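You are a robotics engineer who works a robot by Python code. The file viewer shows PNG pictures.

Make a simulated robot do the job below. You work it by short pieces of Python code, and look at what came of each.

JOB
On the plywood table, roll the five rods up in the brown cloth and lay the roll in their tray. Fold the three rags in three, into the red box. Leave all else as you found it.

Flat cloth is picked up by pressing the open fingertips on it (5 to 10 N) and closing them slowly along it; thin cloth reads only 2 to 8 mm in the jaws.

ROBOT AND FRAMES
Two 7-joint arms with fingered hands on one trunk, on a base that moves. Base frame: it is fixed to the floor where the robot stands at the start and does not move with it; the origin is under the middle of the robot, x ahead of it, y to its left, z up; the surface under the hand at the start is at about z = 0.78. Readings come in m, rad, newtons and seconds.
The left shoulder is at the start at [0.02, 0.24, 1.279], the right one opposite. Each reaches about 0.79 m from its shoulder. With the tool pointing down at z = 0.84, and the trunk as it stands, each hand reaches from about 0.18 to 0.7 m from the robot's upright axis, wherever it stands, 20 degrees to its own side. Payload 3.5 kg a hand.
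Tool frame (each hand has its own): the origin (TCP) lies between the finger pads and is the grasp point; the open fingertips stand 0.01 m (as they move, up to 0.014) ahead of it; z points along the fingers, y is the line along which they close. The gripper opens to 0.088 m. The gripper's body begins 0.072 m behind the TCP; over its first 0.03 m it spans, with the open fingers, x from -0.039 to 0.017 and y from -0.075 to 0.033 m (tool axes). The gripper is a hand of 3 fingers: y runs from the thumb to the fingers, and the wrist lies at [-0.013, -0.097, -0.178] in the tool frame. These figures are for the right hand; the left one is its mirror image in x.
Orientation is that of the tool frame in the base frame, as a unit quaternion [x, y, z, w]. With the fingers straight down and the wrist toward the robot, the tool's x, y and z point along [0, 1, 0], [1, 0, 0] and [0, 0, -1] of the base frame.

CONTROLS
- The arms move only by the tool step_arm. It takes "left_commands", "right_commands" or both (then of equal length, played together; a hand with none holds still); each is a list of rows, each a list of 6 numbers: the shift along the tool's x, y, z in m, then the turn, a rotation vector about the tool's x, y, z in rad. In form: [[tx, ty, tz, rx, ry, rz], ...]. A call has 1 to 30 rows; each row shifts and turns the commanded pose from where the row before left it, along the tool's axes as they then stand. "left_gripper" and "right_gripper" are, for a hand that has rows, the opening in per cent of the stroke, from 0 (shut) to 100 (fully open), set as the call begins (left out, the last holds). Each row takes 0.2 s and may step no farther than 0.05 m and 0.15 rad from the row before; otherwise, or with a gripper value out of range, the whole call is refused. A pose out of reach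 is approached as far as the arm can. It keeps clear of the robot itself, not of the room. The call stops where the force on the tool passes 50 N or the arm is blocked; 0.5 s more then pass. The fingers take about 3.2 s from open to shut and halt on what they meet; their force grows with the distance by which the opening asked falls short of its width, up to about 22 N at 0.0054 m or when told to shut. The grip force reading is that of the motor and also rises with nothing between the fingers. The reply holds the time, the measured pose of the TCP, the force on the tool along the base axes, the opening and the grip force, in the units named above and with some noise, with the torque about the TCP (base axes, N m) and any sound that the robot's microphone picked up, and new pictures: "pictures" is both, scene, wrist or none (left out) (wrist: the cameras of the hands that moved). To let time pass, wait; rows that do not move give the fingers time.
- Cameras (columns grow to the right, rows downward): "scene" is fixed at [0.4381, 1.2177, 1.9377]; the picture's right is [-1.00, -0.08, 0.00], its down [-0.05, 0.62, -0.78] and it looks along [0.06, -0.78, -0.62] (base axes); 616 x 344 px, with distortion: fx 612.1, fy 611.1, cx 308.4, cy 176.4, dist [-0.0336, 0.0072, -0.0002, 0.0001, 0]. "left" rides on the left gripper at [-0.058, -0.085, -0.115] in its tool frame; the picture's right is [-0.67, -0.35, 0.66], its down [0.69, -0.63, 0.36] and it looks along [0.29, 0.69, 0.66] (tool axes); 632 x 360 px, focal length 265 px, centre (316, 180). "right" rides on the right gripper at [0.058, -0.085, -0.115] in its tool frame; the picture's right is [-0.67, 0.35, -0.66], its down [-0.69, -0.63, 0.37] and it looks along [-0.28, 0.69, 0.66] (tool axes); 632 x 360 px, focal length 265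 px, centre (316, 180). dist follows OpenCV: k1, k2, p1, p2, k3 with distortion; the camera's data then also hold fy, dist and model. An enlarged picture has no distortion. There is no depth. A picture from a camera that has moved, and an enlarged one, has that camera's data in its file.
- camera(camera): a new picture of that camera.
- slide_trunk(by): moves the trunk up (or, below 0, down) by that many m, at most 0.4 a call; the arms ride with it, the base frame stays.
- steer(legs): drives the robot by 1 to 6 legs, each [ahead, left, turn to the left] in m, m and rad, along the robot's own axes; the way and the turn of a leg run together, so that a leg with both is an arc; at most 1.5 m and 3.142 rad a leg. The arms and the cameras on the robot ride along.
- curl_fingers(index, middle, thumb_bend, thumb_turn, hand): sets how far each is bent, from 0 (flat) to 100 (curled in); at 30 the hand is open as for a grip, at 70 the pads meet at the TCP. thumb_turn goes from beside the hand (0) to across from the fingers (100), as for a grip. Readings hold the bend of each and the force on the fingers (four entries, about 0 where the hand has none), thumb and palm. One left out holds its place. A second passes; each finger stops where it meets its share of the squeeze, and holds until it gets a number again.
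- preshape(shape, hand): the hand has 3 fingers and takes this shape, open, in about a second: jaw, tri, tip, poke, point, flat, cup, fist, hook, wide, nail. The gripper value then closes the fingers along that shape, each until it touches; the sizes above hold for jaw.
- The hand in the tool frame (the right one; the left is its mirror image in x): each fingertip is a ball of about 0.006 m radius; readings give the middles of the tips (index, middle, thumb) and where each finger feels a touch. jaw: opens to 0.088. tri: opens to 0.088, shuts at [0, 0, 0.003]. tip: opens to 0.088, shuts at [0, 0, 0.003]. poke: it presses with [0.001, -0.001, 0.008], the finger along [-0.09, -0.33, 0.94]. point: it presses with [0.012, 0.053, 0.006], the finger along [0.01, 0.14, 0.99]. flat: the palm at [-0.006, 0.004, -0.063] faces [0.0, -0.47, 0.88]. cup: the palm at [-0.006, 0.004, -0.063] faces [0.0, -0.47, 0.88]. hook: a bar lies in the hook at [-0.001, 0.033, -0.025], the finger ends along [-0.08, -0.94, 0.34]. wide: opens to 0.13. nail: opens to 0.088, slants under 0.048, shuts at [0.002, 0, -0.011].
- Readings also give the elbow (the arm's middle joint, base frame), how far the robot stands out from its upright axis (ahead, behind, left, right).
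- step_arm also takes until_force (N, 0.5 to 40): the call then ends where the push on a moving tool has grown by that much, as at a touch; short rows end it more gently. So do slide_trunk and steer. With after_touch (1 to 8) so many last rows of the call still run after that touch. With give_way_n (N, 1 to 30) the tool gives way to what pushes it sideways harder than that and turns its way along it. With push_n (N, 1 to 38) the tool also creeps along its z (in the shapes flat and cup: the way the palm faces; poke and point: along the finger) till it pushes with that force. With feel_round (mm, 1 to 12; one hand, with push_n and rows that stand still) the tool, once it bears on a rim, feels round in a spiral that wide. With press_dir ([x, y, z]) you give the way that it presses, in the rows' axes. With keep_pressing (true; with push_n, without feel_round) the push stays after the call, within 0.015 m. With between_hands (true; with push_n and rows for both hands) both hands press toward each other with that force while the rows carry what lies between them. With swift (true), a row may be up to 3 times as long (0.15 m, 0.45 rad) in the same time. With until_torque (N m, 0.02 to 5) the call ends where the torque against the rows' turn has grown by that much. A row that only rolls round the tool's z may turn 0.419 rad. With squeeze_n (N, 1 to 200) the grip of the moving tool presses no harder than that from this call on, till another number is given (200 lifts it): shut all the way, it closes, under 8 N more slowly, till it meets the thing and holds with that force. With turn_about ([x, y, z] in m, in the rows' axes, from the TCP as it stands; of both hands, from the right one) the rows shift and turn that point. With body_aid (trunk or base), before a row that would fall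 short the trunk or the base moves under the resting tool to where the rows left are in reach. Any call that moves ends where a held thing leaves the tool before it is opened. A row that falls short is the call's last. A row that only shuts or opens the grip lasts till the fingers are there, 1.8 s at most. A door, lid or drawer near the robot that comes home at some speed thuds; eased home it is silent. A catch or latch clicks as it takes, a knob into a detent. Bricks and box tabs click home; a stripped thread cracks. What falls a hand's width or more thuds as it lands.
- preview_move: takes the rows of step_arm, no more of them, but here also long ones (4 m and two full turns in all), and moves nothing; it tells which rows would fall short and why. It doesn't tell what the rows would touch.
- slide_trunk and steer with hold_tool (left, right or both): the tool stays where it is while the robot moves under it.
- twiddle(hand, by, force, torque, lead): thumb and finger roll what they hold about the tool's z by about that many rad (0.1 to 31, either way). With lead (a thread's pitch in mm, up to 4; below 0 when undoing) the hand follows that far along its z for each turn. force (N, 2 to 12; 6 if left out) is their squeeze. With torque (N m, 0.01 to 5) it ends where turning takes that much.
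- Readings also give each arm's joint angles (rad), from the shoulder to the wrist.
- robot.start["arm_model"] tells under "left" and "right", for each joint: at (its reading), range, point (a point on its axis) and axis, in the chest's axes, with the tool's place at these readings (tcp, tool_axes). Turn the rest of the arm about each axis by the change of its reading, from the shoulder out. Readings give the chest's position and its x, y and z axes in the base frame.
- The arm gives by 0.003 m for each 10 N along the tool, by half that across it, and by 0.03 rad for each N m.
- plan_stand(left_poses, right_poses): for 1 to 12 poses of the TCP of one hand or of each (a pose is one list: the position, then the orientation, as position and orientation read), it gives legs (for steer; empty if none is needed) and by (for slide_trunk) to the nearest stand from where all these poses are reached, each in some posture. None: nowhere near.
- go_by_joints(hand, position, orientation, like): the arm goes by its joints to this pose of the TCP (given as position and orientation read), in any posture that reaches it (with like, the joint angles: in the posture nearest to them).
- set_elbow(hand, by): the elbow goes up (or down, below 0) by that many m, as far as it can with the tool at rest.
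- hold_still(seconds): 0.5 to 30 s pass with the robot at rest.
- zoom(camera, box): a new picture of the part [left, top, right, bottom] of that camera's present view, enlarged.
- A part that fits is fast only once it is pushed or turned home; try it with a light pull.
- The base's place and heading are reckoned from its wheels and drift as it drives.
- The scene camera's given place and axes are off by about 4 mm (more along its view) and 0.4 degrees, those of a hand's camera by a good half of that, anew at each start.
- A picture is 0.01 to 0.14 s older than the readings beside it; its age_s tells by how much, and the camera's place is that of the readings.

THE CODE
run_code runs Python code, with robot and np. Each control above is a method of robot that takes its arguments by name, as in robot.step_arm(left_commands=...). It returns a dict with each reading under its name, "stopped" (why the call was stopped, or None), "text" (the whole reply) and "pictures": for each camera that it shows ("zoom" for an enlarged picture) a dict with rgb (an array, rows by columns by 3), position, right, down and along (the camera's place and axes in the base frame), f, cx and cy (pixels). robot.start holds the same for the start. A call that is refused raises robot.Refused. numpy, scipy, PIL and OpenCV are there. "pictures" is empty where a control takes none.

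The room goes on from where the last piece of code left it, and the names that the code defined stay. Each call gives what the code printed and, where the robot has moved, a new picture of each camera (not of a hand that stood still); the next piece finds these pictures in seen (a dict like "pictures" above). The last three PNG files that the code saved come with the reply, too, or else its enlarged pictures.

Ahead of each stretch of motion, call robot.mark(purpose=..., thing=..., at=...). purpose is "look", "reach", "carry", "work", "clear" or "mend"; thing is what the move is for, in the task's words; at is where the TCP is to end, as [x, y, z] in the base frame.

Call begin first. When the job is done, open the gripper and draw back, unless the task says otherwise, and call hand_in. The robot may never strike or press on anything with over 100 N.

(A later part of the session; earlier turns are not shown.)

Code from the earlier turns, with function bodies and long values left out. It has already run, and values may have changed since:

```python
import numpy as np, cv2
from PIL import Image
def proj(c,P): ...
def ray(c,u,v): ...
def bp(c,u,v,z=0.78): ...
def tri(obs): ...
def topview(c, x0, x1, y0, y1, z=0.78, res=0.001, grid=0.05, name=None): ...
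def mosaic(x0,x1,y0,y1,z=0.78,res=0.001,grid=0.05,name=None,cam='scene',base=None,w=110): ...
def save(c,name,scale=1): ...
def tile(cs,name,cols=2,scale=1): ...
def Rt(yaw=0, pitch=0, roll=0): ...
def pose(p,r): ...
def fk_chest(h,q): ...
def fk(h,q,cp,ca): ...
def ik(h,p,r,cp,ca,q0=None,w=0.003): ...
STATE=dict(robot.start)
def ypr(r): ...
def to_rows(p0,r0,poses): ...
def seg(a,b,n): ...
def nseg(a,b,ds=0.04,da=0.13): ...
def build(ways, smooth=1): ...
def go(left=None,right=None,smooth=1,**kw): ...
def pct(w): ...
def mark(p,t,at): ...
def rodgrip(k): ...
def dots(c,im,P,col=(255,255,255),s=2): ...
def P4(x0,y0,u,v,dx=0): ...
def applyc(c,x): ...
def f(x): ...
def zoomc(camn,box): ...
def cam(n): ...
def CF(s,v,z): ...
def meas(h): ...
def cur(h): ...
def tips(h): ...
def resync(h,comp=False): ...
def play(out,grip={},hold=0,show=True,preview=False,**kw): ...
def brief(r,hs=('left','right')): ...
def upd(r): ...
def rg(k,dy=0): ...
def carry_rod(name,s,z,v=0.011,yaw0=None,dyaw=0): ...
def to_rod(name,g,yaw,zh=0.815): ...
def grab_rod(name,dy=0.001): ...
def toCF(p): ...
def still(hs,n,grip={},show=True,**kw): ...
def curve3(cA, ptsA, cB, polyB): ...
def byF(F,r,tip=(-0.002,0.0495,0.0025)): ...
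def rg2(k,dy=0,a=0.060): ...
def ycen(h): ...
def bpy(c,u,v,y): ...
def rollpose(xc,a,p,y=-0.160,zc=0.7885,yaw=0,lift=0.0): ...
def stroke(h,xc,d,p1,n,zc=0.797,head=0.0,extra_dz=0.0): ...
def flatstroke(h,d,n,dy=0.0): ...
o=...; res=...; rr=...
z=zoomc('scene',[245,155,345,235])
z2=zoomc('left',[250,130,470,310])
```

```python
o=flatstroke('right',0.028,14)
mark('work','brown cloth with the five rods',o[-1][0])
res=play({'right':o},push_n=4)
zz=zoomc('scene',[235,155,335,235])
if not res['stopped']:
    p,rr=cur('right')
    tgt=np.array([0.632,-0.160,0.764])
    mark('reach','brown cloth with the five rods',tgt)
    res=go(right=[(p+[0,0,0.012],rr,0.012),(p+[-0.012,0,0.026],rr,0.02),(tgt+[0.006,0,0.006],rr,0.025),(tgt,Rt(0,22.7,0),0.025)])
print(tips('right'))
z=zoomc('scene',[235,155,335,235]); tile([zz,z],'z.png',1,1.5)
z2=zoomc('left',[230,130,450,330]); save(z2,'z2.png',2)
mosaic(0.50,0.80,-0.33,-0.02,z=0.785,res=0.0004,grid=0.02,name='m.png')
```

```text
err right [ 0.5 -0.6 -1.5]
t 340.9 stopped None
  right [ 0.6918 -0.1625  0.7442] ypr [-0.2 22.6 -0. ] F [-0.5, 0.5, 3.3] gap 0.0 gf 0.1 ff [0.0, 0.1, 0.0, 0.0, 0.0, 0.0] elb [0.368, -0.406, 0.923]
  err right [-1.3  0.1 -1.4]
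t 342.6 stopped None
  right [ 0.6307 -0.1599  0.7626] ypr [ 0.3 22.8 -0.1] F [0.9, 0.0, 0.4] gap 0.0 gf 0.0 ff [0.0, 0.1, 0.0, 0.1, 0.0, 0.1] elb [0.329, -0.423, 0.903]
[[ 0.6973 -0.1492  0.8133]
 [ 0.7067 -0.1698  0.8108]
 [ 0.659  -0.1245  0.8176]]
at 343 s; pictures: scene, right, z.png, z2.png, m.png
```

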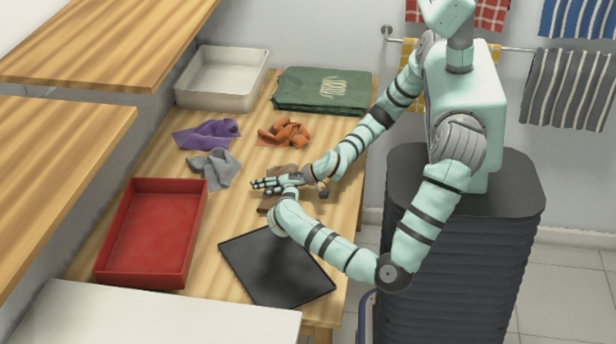

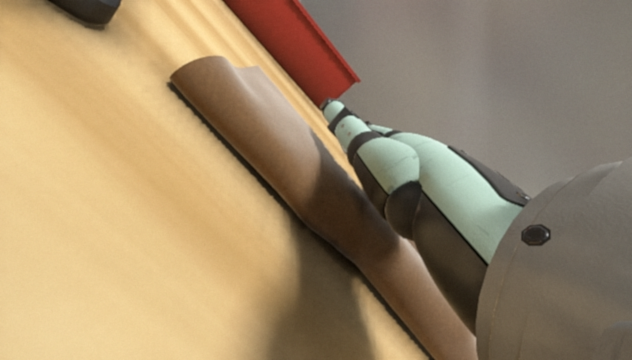

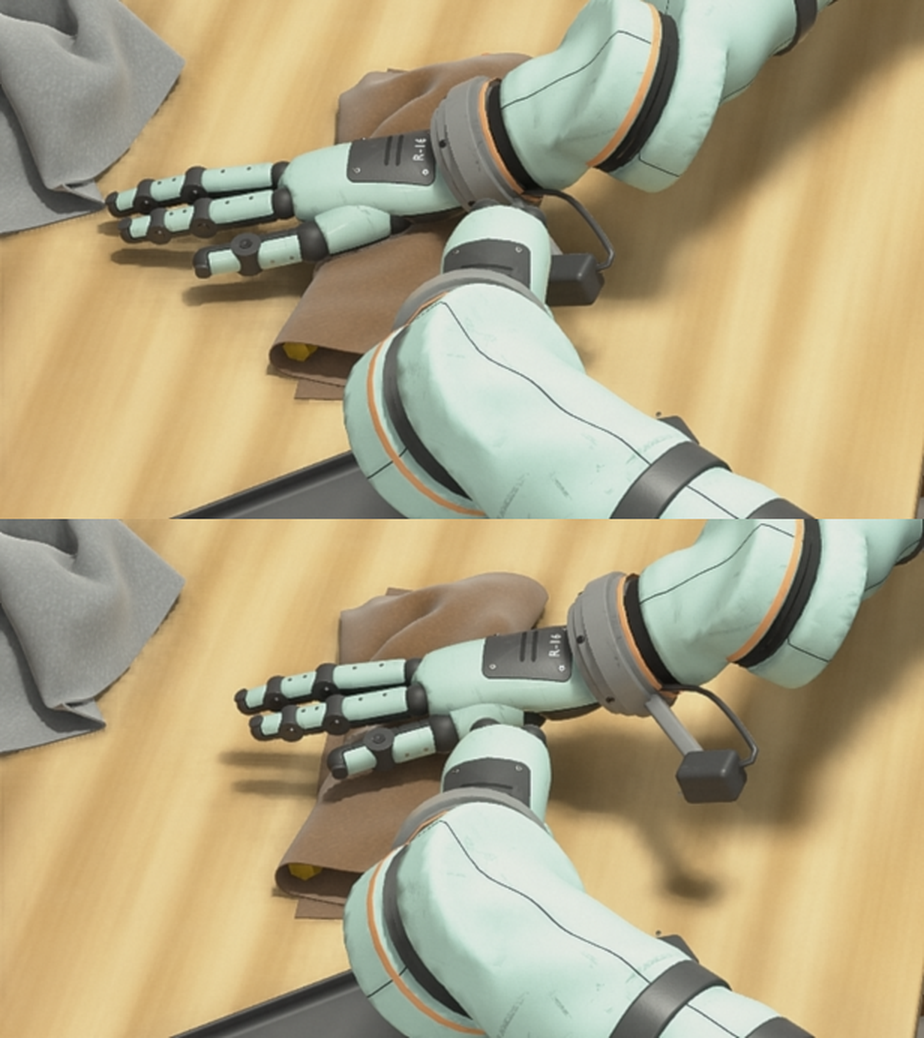

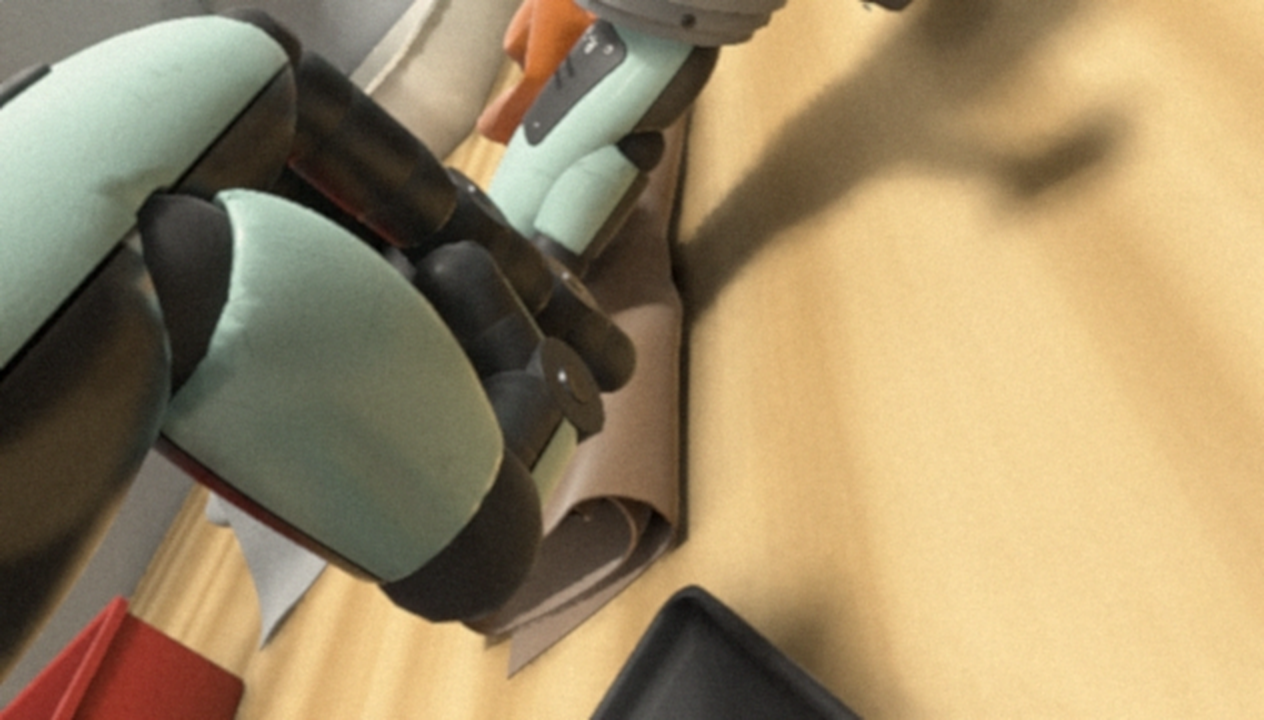

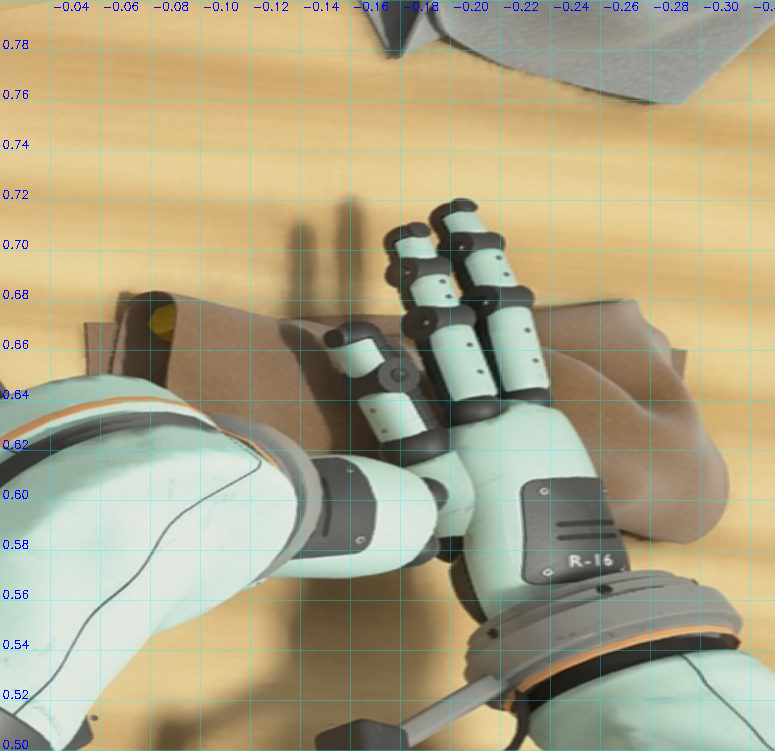

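```python
rr=Rt(0,22.7,0)
mark('work','brown cloth with the five rods',[0.70,-0.160,0.745])
res=go(right=[([0.632,-0.160,0.7485],rr,0.007)])
if not res['stopped']:
    res=still('right',4,push_n=4)
print(tips('right'))
if not res['stopped'] and STATE['right_contact_force'][2]>1.0:
    res=play({'right':flatstroke('right',0.035,17)},push_n=4)
print(tips('right'))
z=zoomc('scene',[235,155,335,235]); save(z,'z.png',2)
z2=zoomc('left',[200,130,420,330]); save(z2,'z2.png',2)
mosaic(0.52,0.82,-0.33,-0.02,z=0.785,res=0.0004,grid=0.02,name='m.png')
```

```text
err right [-1.4  0.6 -0.2]
t 343.7 stopped None
  right [ 0.6306 -0.1594  0.7483] ypr [ 0.3 22.9  0. ] F [-0.8, -1.5, 3.4] gap 0.0 gf 0.1 ff [0.1, 0.0, 0.0, 0.0, 0.1, 0.1] elb [0.327, -0.421, 0.902]
t 345.0 stopped None
  right [ 0.6309 -0.1595  0.7484] ypr [ 0.3 23.   0.3] F [-0.83, -1.07, 3.87] gap 0.0 gf 0.0 ff [0.1, 0.1, 0.0, 0.1, 0.1, 0.1] elb [0.327, -0.421, 0.902]
[[ 0.6973 -0.149   0.7994]
 [ 0.7068 -0.1696  0.7967]
 [ 0.6578 -0.1255  0.8037]]
  err right [-1.   0.3  1.7]
t 348.9 stopped None
  right [ 0.7003 -0.159   0.749 ] ypr [ 0.3 22.9  0. ] F [-2.3, -1.1, 4.6] gap 0.0 gf 0.0 ff [0.0, 0.0, 0.0, 0.0, 0.0, 0.1] elb [0.37, -0.4, 0.923]
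[[ 0.7668 -0.1483  0.7998]
 [ 0.7763 -0.169   0.7973]
 [ 0.7292 -0.1294  0.8047]]
at 351 s; pictures: scene, right, z.png, z2.png, m.png
```

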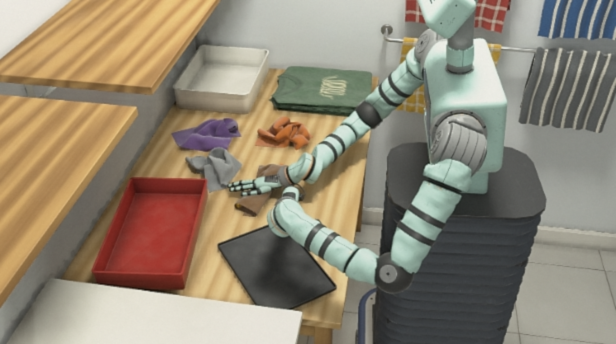

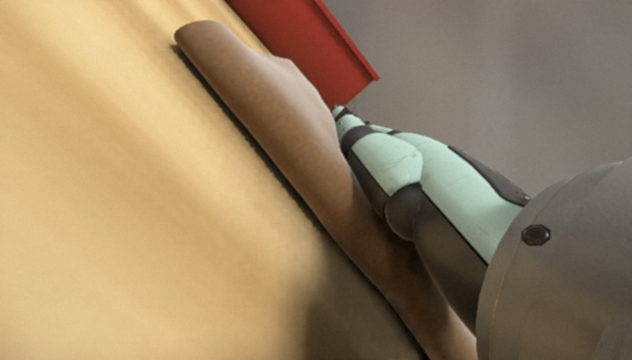

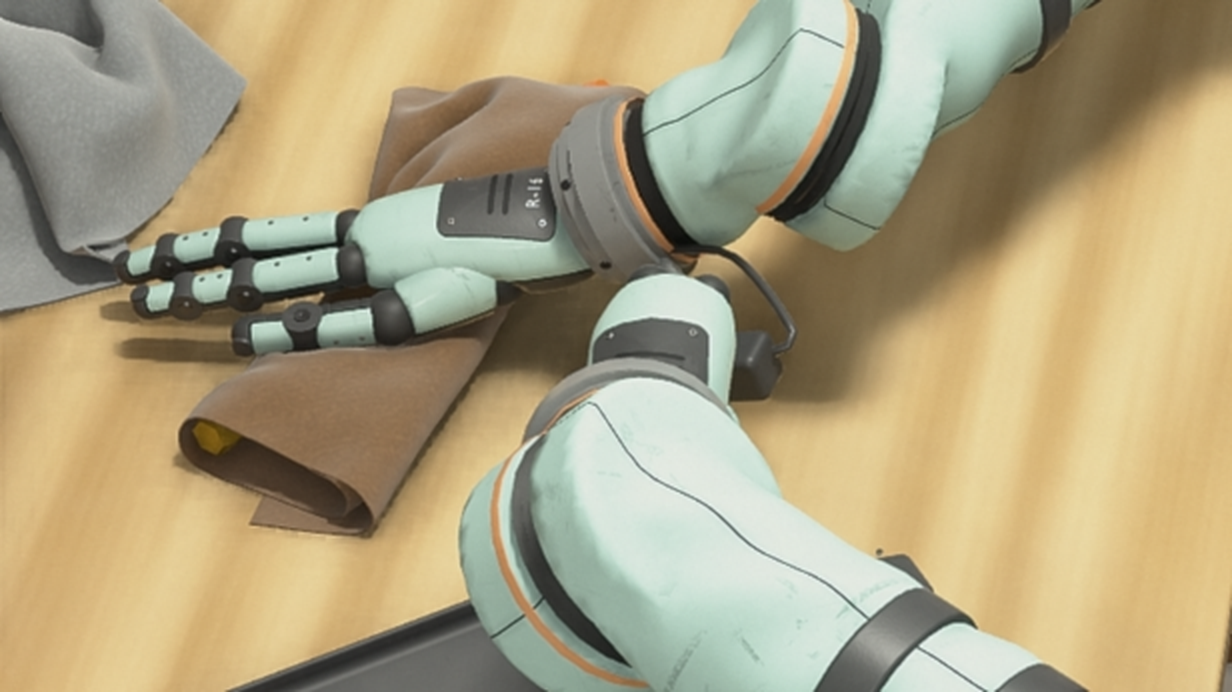

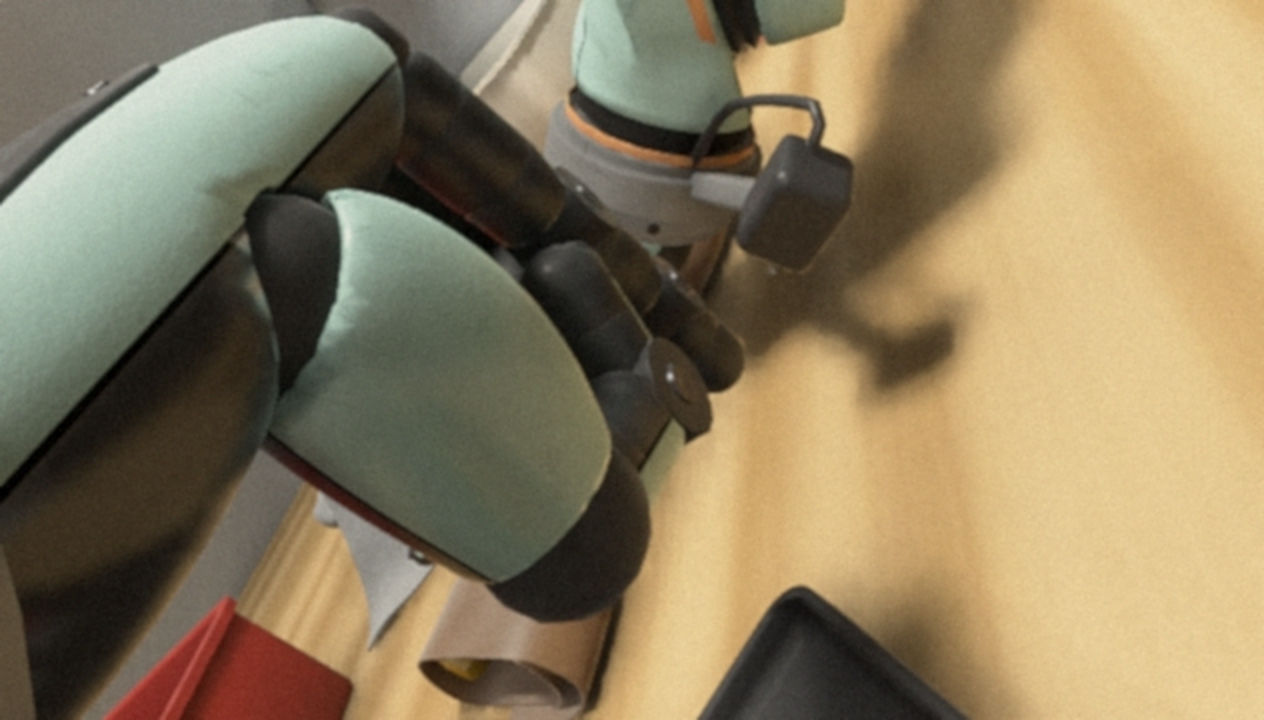

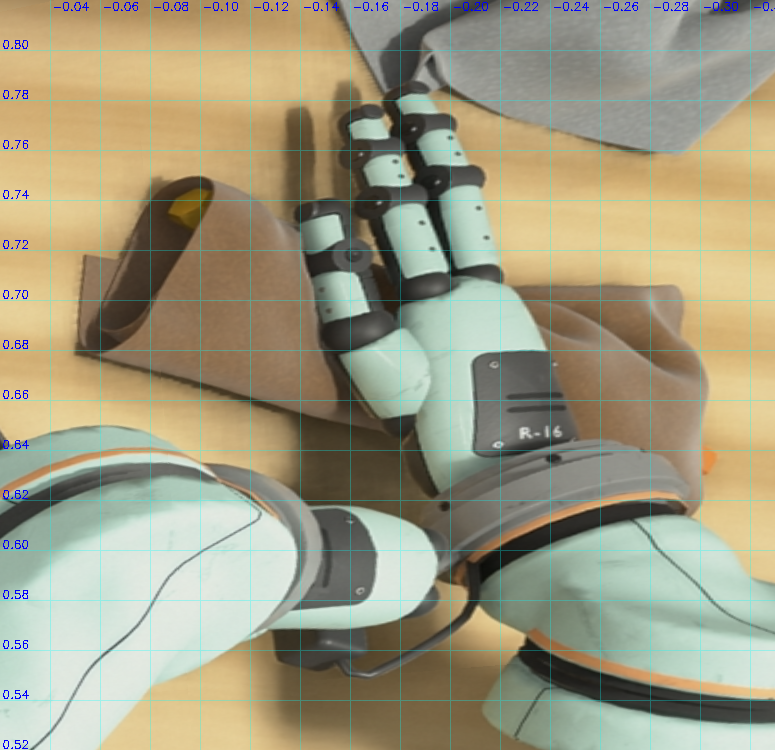

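```python
p,rr=cur('right')
tgt=np.array([0.625,-0.345,0.835])
mark('reach','orange rod at the end of the roll',tgt)
w=[(p+[0,0,0.014],rr,0.014),(p+[-0.012,-0.01,0.045],Rt(0,20,0),0.025),([0.655,-0.26,0.825],Rt(25,12,0),0.035),(tgt,Rt(55,5,0),0.035)]
o=build({'right':w}); play(o,preview=True)
res=play(o)
z=zoomc('scene',[225,150,325,235]); save(z,'z.png',2)
mosaic(0.52,0.82,-0.35,-0.02,z=0.79,res=0.0004,grid=0.02,name='m.png')
save(cam('right'),'r.png',2)
```

```text
12 rows; every row is in reach
  err right [-0.1 -0.9 -0.6]
t 355.1 stopped None
  right [ 0.6249 -0.3459  0.8344] ypr [54.9  5.   0. ] F [0.3, 0.3, -0.5] gap 0.0 gf 0.0 ff [0.1, 0.1, 0.0, 0.1, 0.1, 0.1] elb [0.364, -0.608, 1.124]
at 355 s; pictures: scene, right, z.png, m.png, r.png
```

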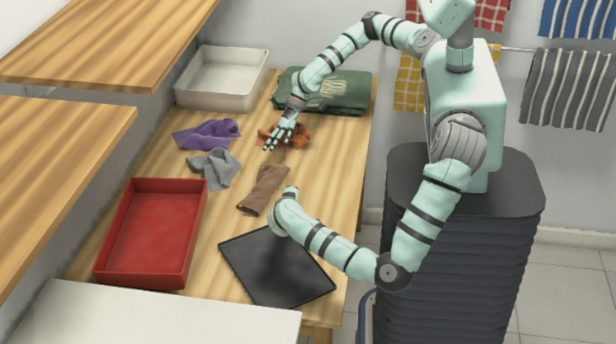

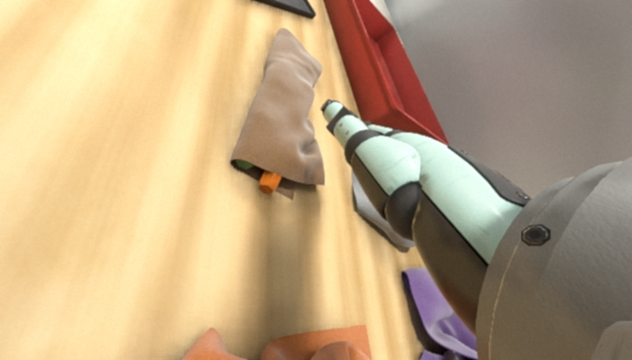

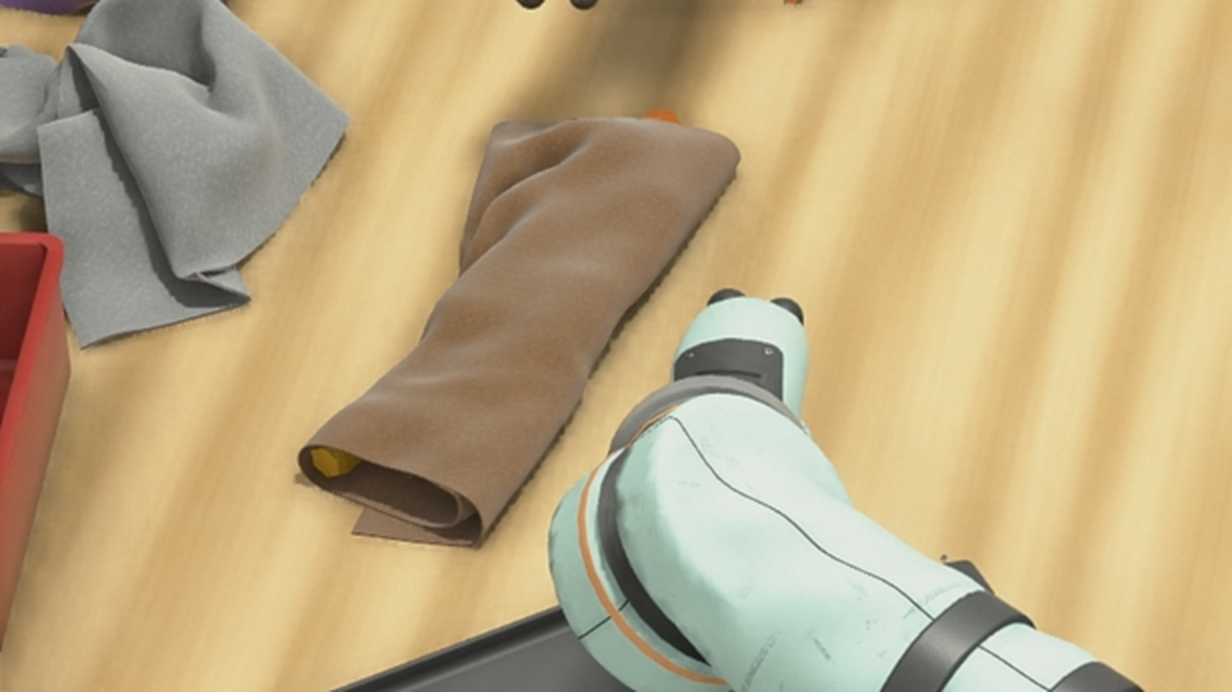

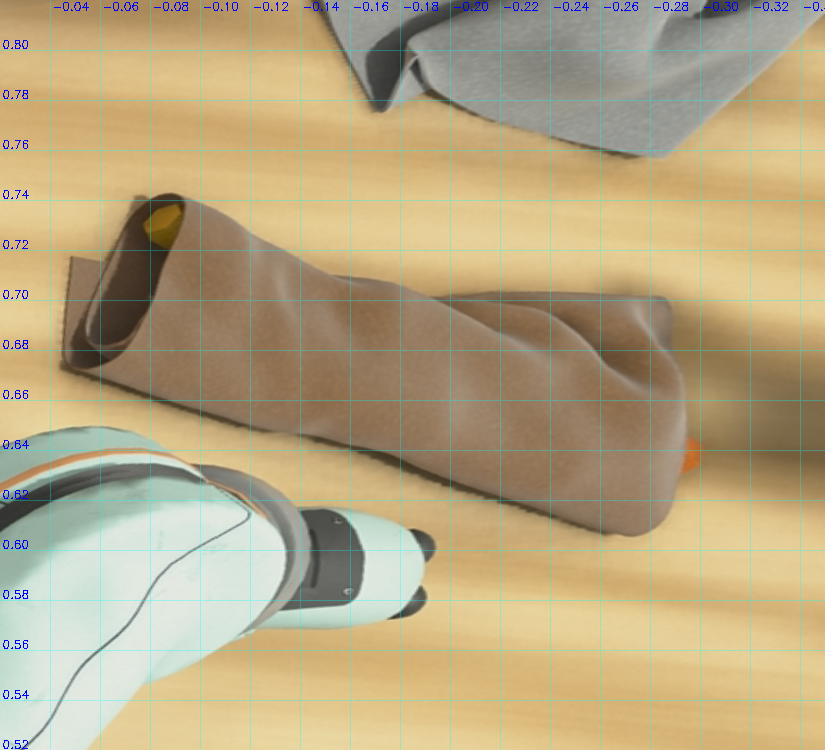

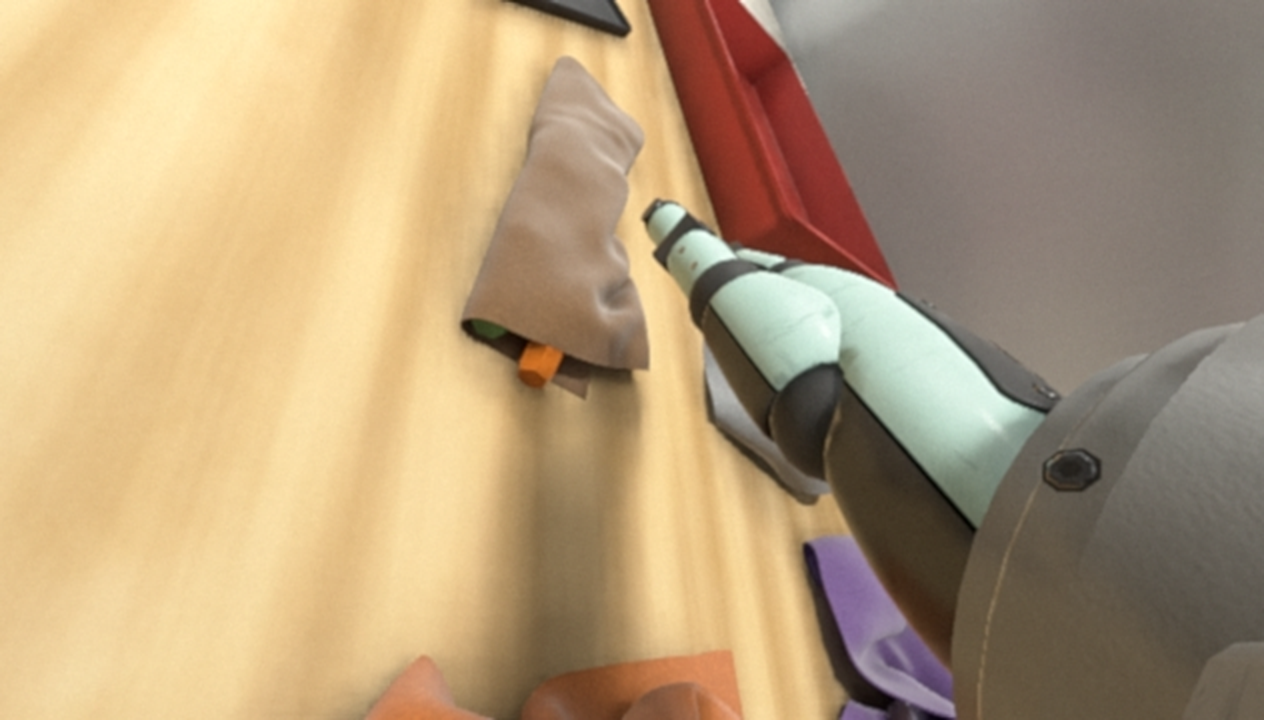

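```python
zr=zoomc('right',[215,130,345,210]); save(zr,'zr.png',2)
zs=zoomc('scene',[258,152,298,175]); save(zs,'zs.png',2)
zl=zoomc('scene',[243,195,283,222]); save(zl,'zl.png',2)
print(zr['rgb'].shape,zs['rgb'].shape,zl['rgb'].shape)
import time
```

```text
(360, 632, 3) (346, 616, 3) (346, 616, 3)
at 355 s; pictures: zr.png, zs.png, zl.png
```

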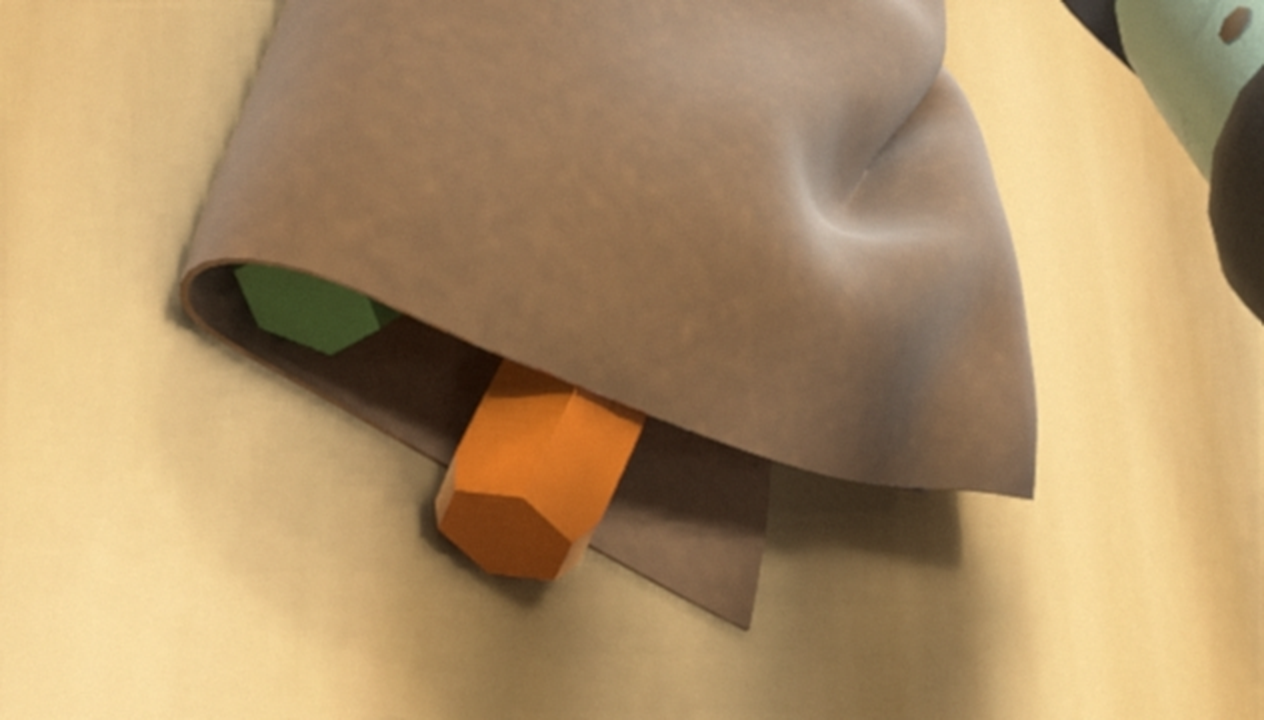

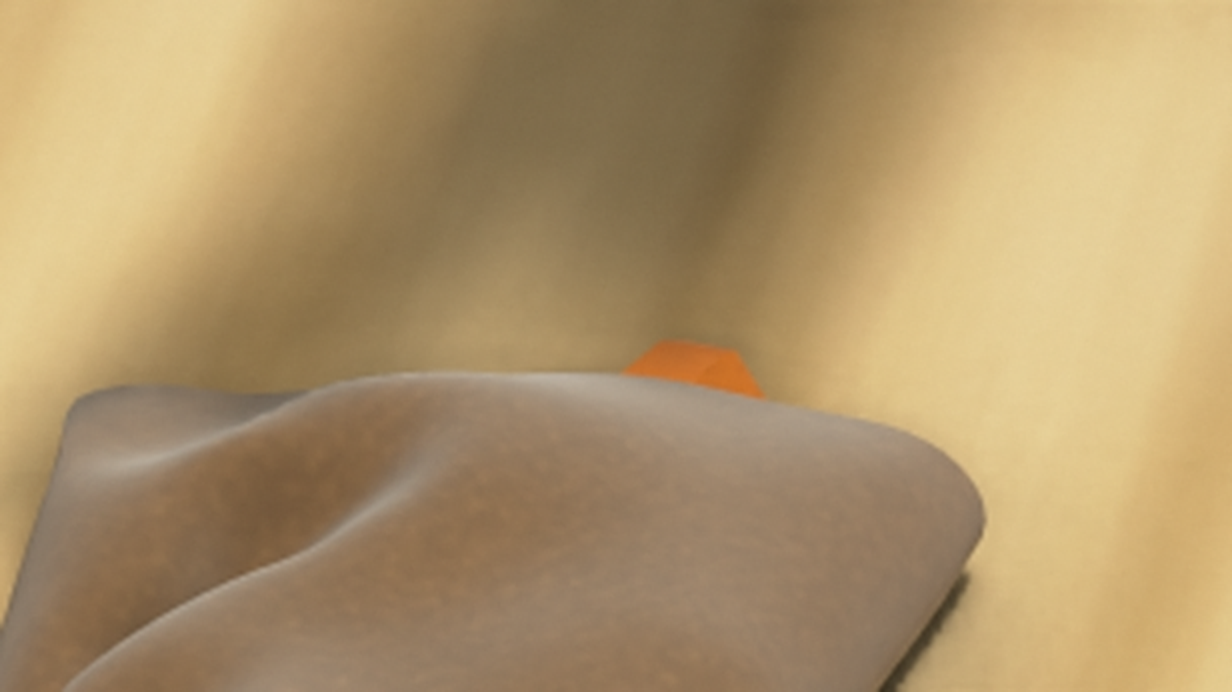

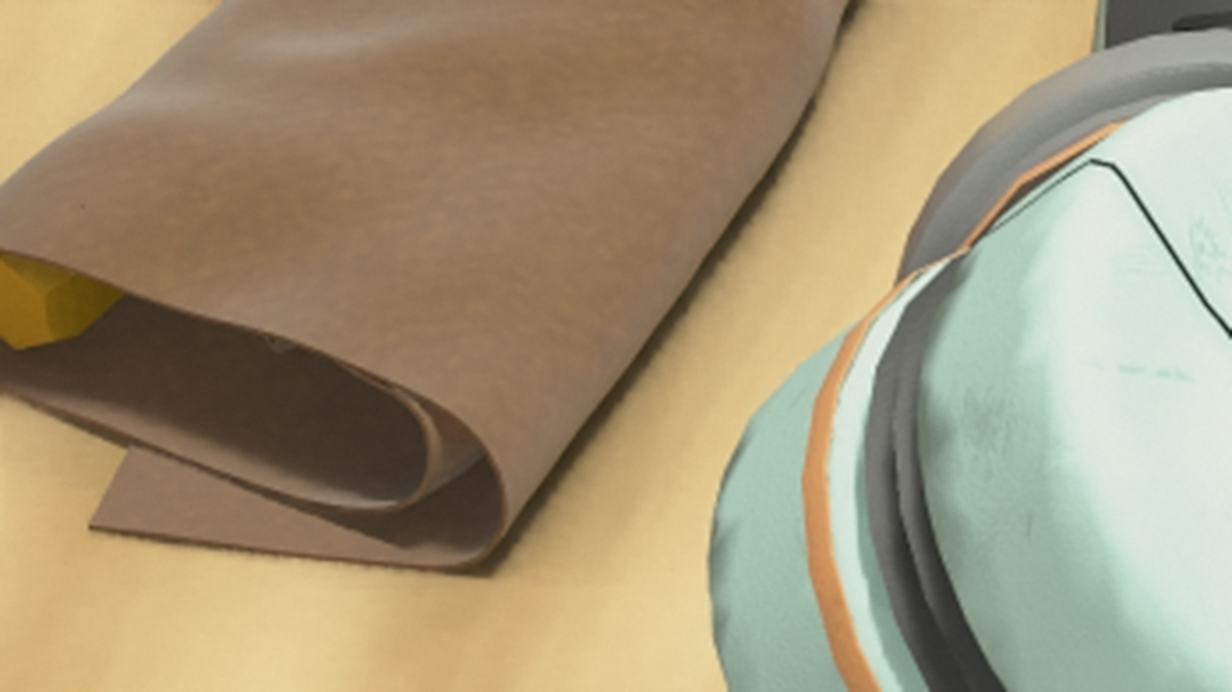

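```python
def B(c,u,v,z,s=2): return bp(c,u/s,v/s,z).round(4)
print('orange end',B(zr,505,535,0.7885),'orange at cloth',B(zr,572,390,0.7955),'green end',B(zr,305,300,0.789))
print('tail corner',B(zr,748,628,0.781),'tail edge pts',B(zr,445,463,0.781),B(zr,210,325,0.783),B(zr,770,470,0.781))
print('tri orange top',tri([(zr,505/2,495/2),(zs,700/2,345/2)]))
print('front corner',tri([(zr,1033/2,497/2),(zs,72/2,405/2)]))
print('yellow end',B(zl,15,300,0.791),'tail corner L',B(zl,90,527,0.781),B(zl,480,570,0.781),'inner rear',B(zl,400,508,0.784))
g=(np.clip((zr['rgb']/255.)**0.5*1.25,0,1)*255).astype(np.uint8); Image.fromarray(g).resize((1264,720),Image.LANCZOS).save('g.png')
topview(cam('right'),0.56,0.78,-0.33,-0.03,0.795,0.0004,0.02,'t.png')
```

```text
orange end [ 0.6341 -0.2991  0.7885] orange at cloth [ 0.6372 -0.2873  0.7955] green end [ 0.615  -0.2814  0.789 ]
tail corner [ 0.6676 -0.2985  0.781 ] tail edge pts [ 0.6336 -0.2886  0.781 ] [ 0.6095 -0.2823  0.783 ] [ 0.6732 -0.2797  0.781 ]
tri orange top (array([ 0.6355, -0.2966,  0.7911]), [np.float64(0.0025), np.float64(0.0025)])
front corner (array([ 0.7008, -0.2815,  0.7921]), [np.float64(0.0001), np.float64(0.0001)])
yellow end [ 0.7316 -0.0839  0.791 ] tail corner L [ 0.7195 -0.0581  0.781 ] [ 0.6756 -0.0548  0.781 ] inner rear [ 0.6852 -0.0608  0.784 ]
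at 355 s; pictures: g.png, t.png
```

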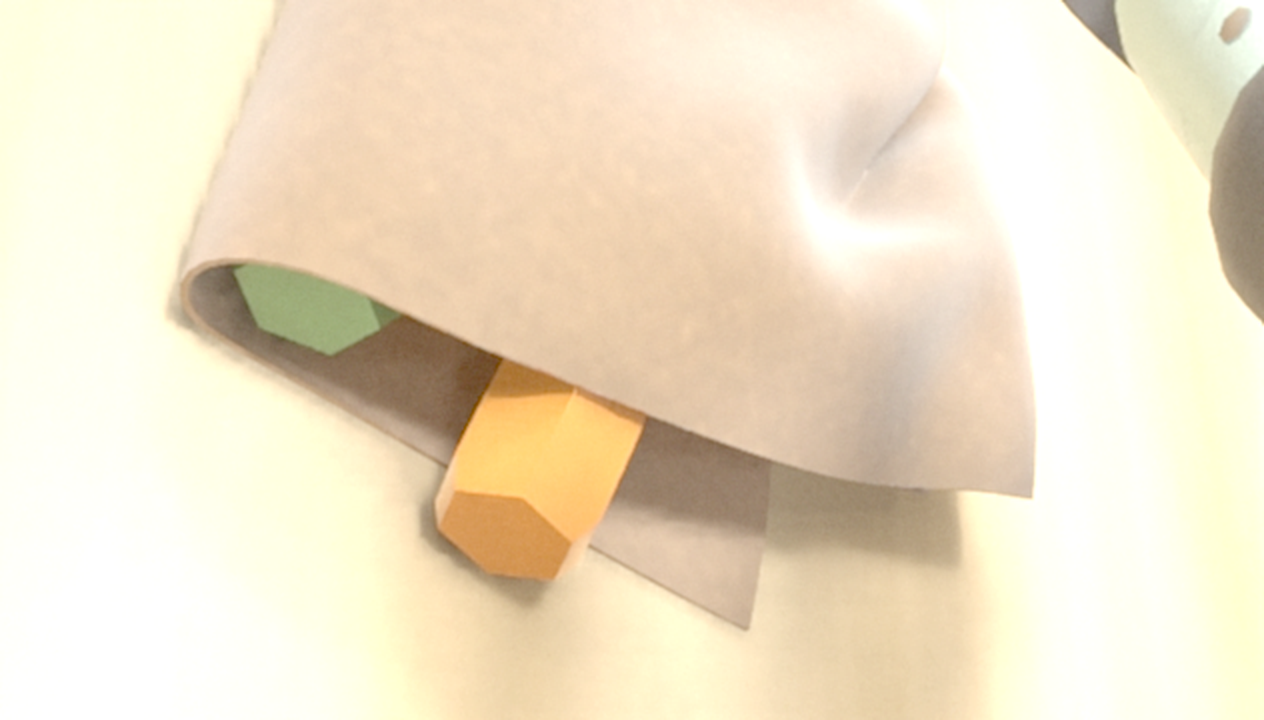

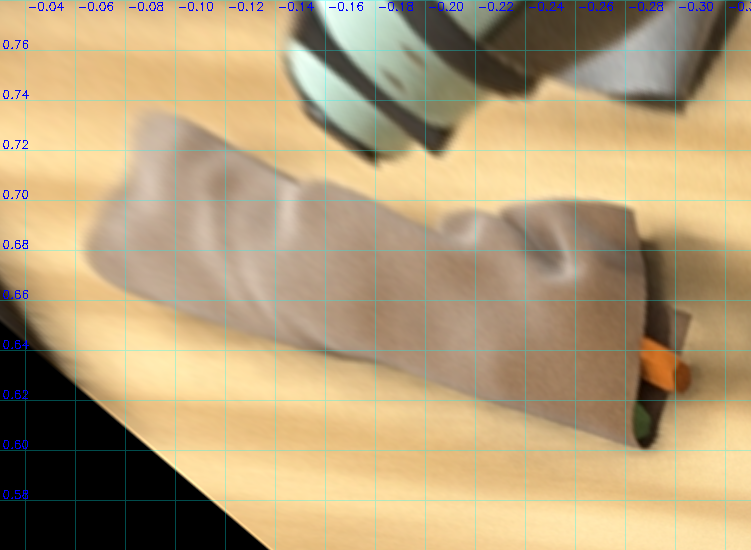

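```python
U=np.array([np.cos(np.radians(71)),np.sin(np.radians(71)),0]); V=np.array([U[1],-U[0],0])  # V: forward across the roll
FT=np.array(STATE['right_fingertips']); rr=Rt(55,5,-9)
T=rr.apply(FT); print(T, (T[0]-T[1])@U,(T[0]-T[1])@V)
oe=np.array([0.6345,-0.2985,0.7890])
def P_(s,dz=0): return oe+U*(s-0.006)+[0,0,dz]-T[1]
for s in(-0.012,0.022): print(P_(s),P_(s)+T)
print('green lateral',(np.array([0.615,-0.2814,0])-oe)@V)
w=[(P_(-0.022,0.022),rr,0.03),(P_(-0.012,0.001),rr,0.012),(P_(-0.002),rr,0.006),(P_(0.022,0.0003),rr,0.004)]
o=build({'right':w}); play(o,preview=True)
mark('mend','orange and green rods',w[-1][0])
res=play(o,hold=1)
print(tips('right'))
z=zoomc('scene',[225,140,325,225]); save(z,'z.png',2)
save(cam('right'),'r.png',2)
```

```text
[[ 0.0344  0.0725  0.026 ]
 [ 0.0564  0.0667  0.024 ]
 [-0.0075  0.0582  0.0369]] -0.001608821034945097 -0.022706830729700023
[ 0.5723 -0.3822  0.765 ] [[ 0.6066 -0.3096  0.791 ]
 [ 0.6286 -0.3155  0.789 ]
 [ 0.5647 -0.324   0.8019]]
[ 0.5833 -0.35    0.765 ] [[ 0.6177 -0.2775  0.791 ]
 [ 0.6397 -0.2834  0.789 ]
 [ 0.5758 -0.2918  0.8019]]
green lateral -0.024004827665404023
14 rows; every row is in reach
  err right [-0.   0.4 -0.5]
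t 358.2 stopped None
  right [ 0.5833 -0.3496  0.7648] ypr [54.8  5.1 -8.8] F [0.4, 0.2, 0.3] gap 0.0 gf 0.1 ff [0.3, 0.2, 0.0, 0.1, 0.0, 0.0] elb [0.325, -0.614, 1.068]
[[ 0.6179 -0.2772  0.791 ]
 [ 0.6399 -0.2832  0.7889]
 [ 0.576  -0.2915  0.802 ]]
at 359 s; pictures: scene, right, z.png, r.png
```

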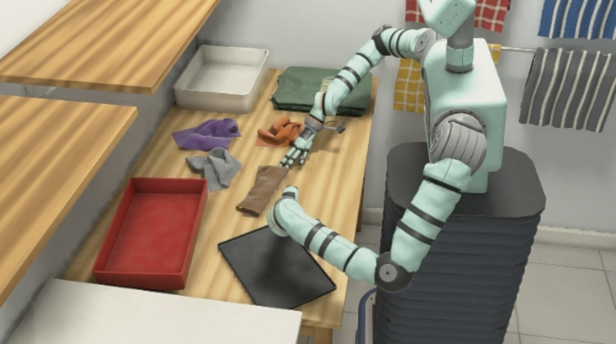

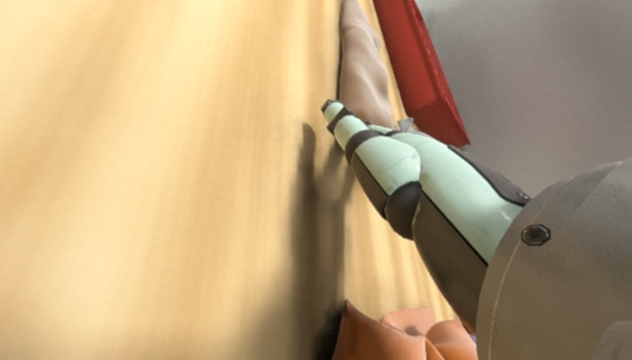

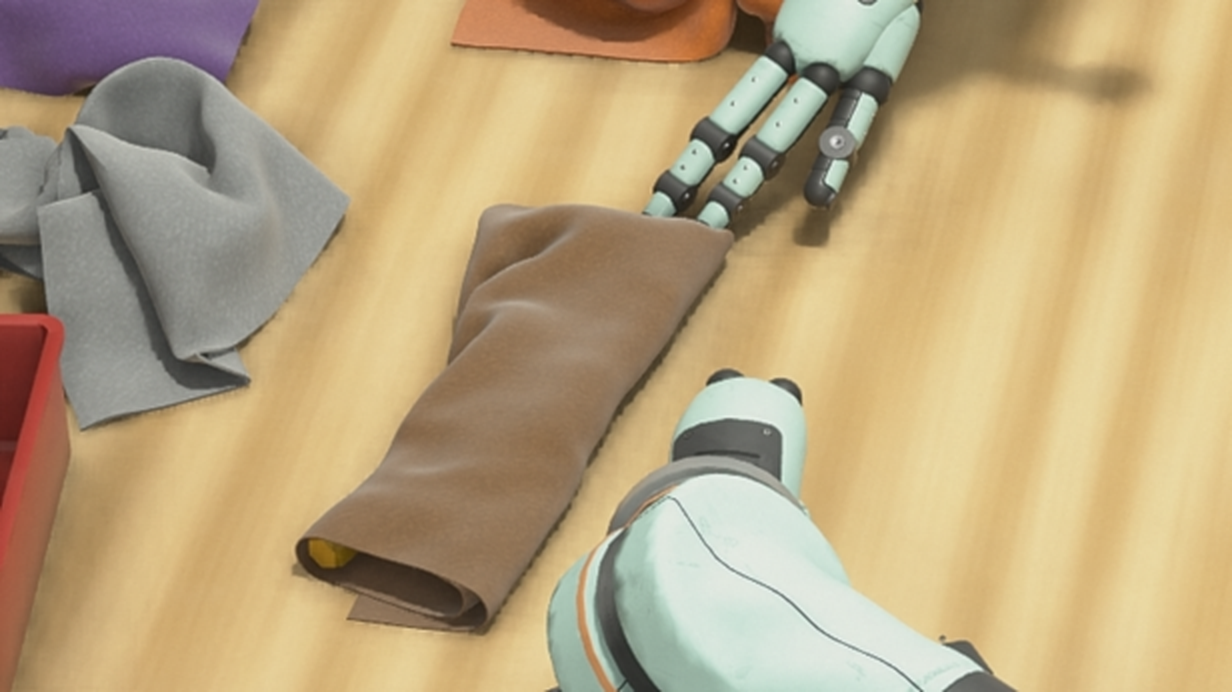

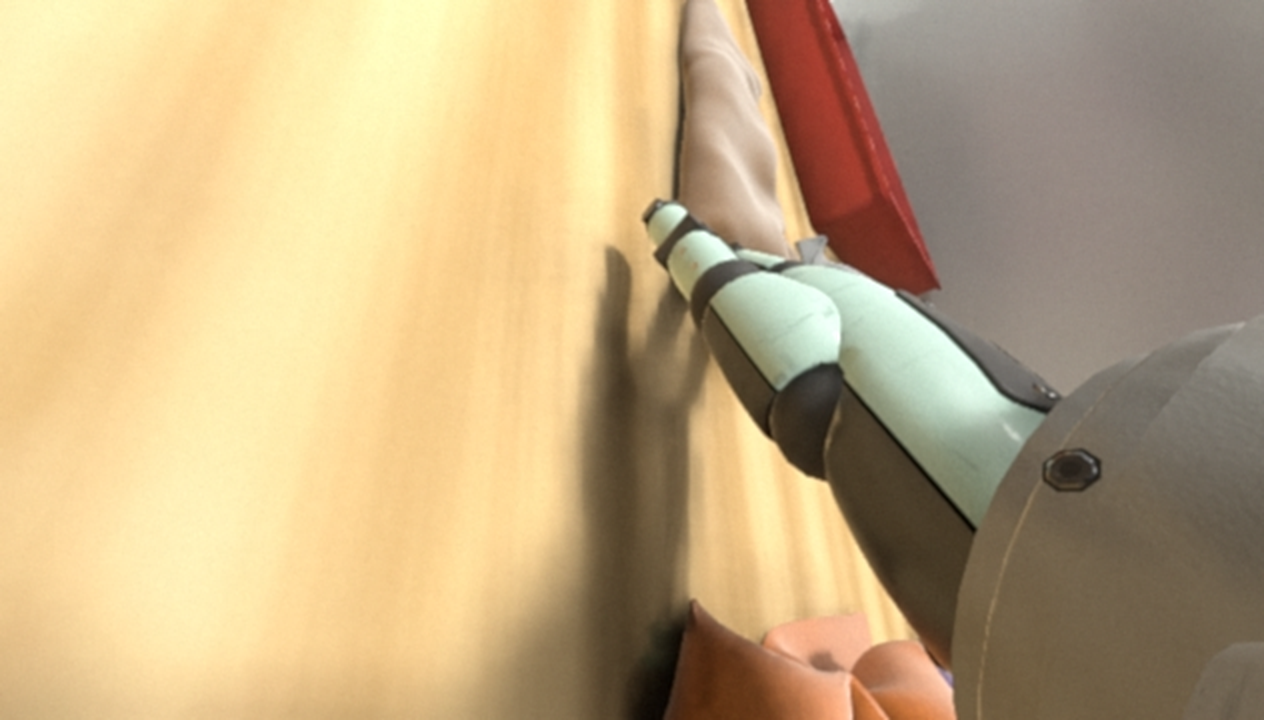

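```python
U=np.array([np.cos(np.radians(72.5)),np.sin(np.radians(72.5)),0]); V=np.array([U[1],-U[0],0])
rearL=np.array([0.660,-0.103,0]); rearR=rearL-U*0.137+V*0.001
GL=rearL+V*0.030+[0,0,0.790]; GR=rearR+V*0.041+[0,0,0.790]
RL=Rt(-17.5,0,-10); RR=Rt(-17.5,0,10)
print(GL,GR,rearR)
p,rr=cur('right')
mark('clear','orange and green rods',p-U*0.025+[0,0,0.075])
res=go(right=[(p-U*0.02+[0,0,0.003],rr,0.01),(p-U*0.025+[0,0,0.03],rr,0.025),(p-U*0.015+[0.01,0,0.085],Rt(40,3,-4),0.03)])
zr=zoomc('right',[215,110,375,230]); save(zr,'zr.png',2)
mark('reach','roll of rods',GR)
upd(robot.preshape(shape='jaw',hand='right')); upd(robot.preshape(shape='jaw',hand='left'))
o=build({'left':[(GL+[-0.02,0.03,0.065],Rt(-40,10,-6)),(GL+[0,0.004,0.04],RL)],'right':[(GR+[-0.02,-0.035,0.06],Rt(5,0,6)),(GR+[0,-0.004,0.04],RR)]})
play(o,preview=True)
res=play(o,grip={'left':100,'right':100})
z=zoomc('scene',[225,140,325,225]); save(z,'z.png',2)
tile([cam('left'),cam('right')],'lr.png',1,1.6)
```

```text
[ 0.6886 -0.112   0.79  ] [ 0.6589 -0.2463  0.79  ] [ 0.6198 -0.234   0.    ]
  err right [-0.4  0.  -0.2]
t 361.2 stopped None
  right [ 0.5884 -0.3643  0.8501] ypr [39.7  3.  -4. ] F [1.1, -1.1, -1.3] gap 0.0 gf 0.0 ff [0.0, 0.0, 0.1, 0.1, 0.0, 0.1] elb [0.318, -0.631, 1.115]
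11 rows; every row is in reach
  err left [-0.2  0.4 -0.5]
  err right [-0.1 -0.  -0.6]
t 366.7 stopped None
  left [ 0.6884 -0.1076  0.8295] ypr [-17.7  -0.2 -10.1] F [-0.7, -1.2, 1.3] gap 0.0815 gf 0.1 ff [0.0, 0.0, 0.0, 0.1, 0.0, 0.1] elb [0.396, 0.149, 0.942]
  right [ 0.6588 -0.2503  0.8294] ypr [-17.5  -0.1  10. ] F [0.2, -1.1, -0.3] gap 0.0853 gf 0.2 ff [0.0, 0.0, 0.0, 0.0, 0.1, 0.1] elb [0.4, -0.507, 0.999]
at 368 s; pictures: scene, right, left, zr.png, z.png, lr.png
```

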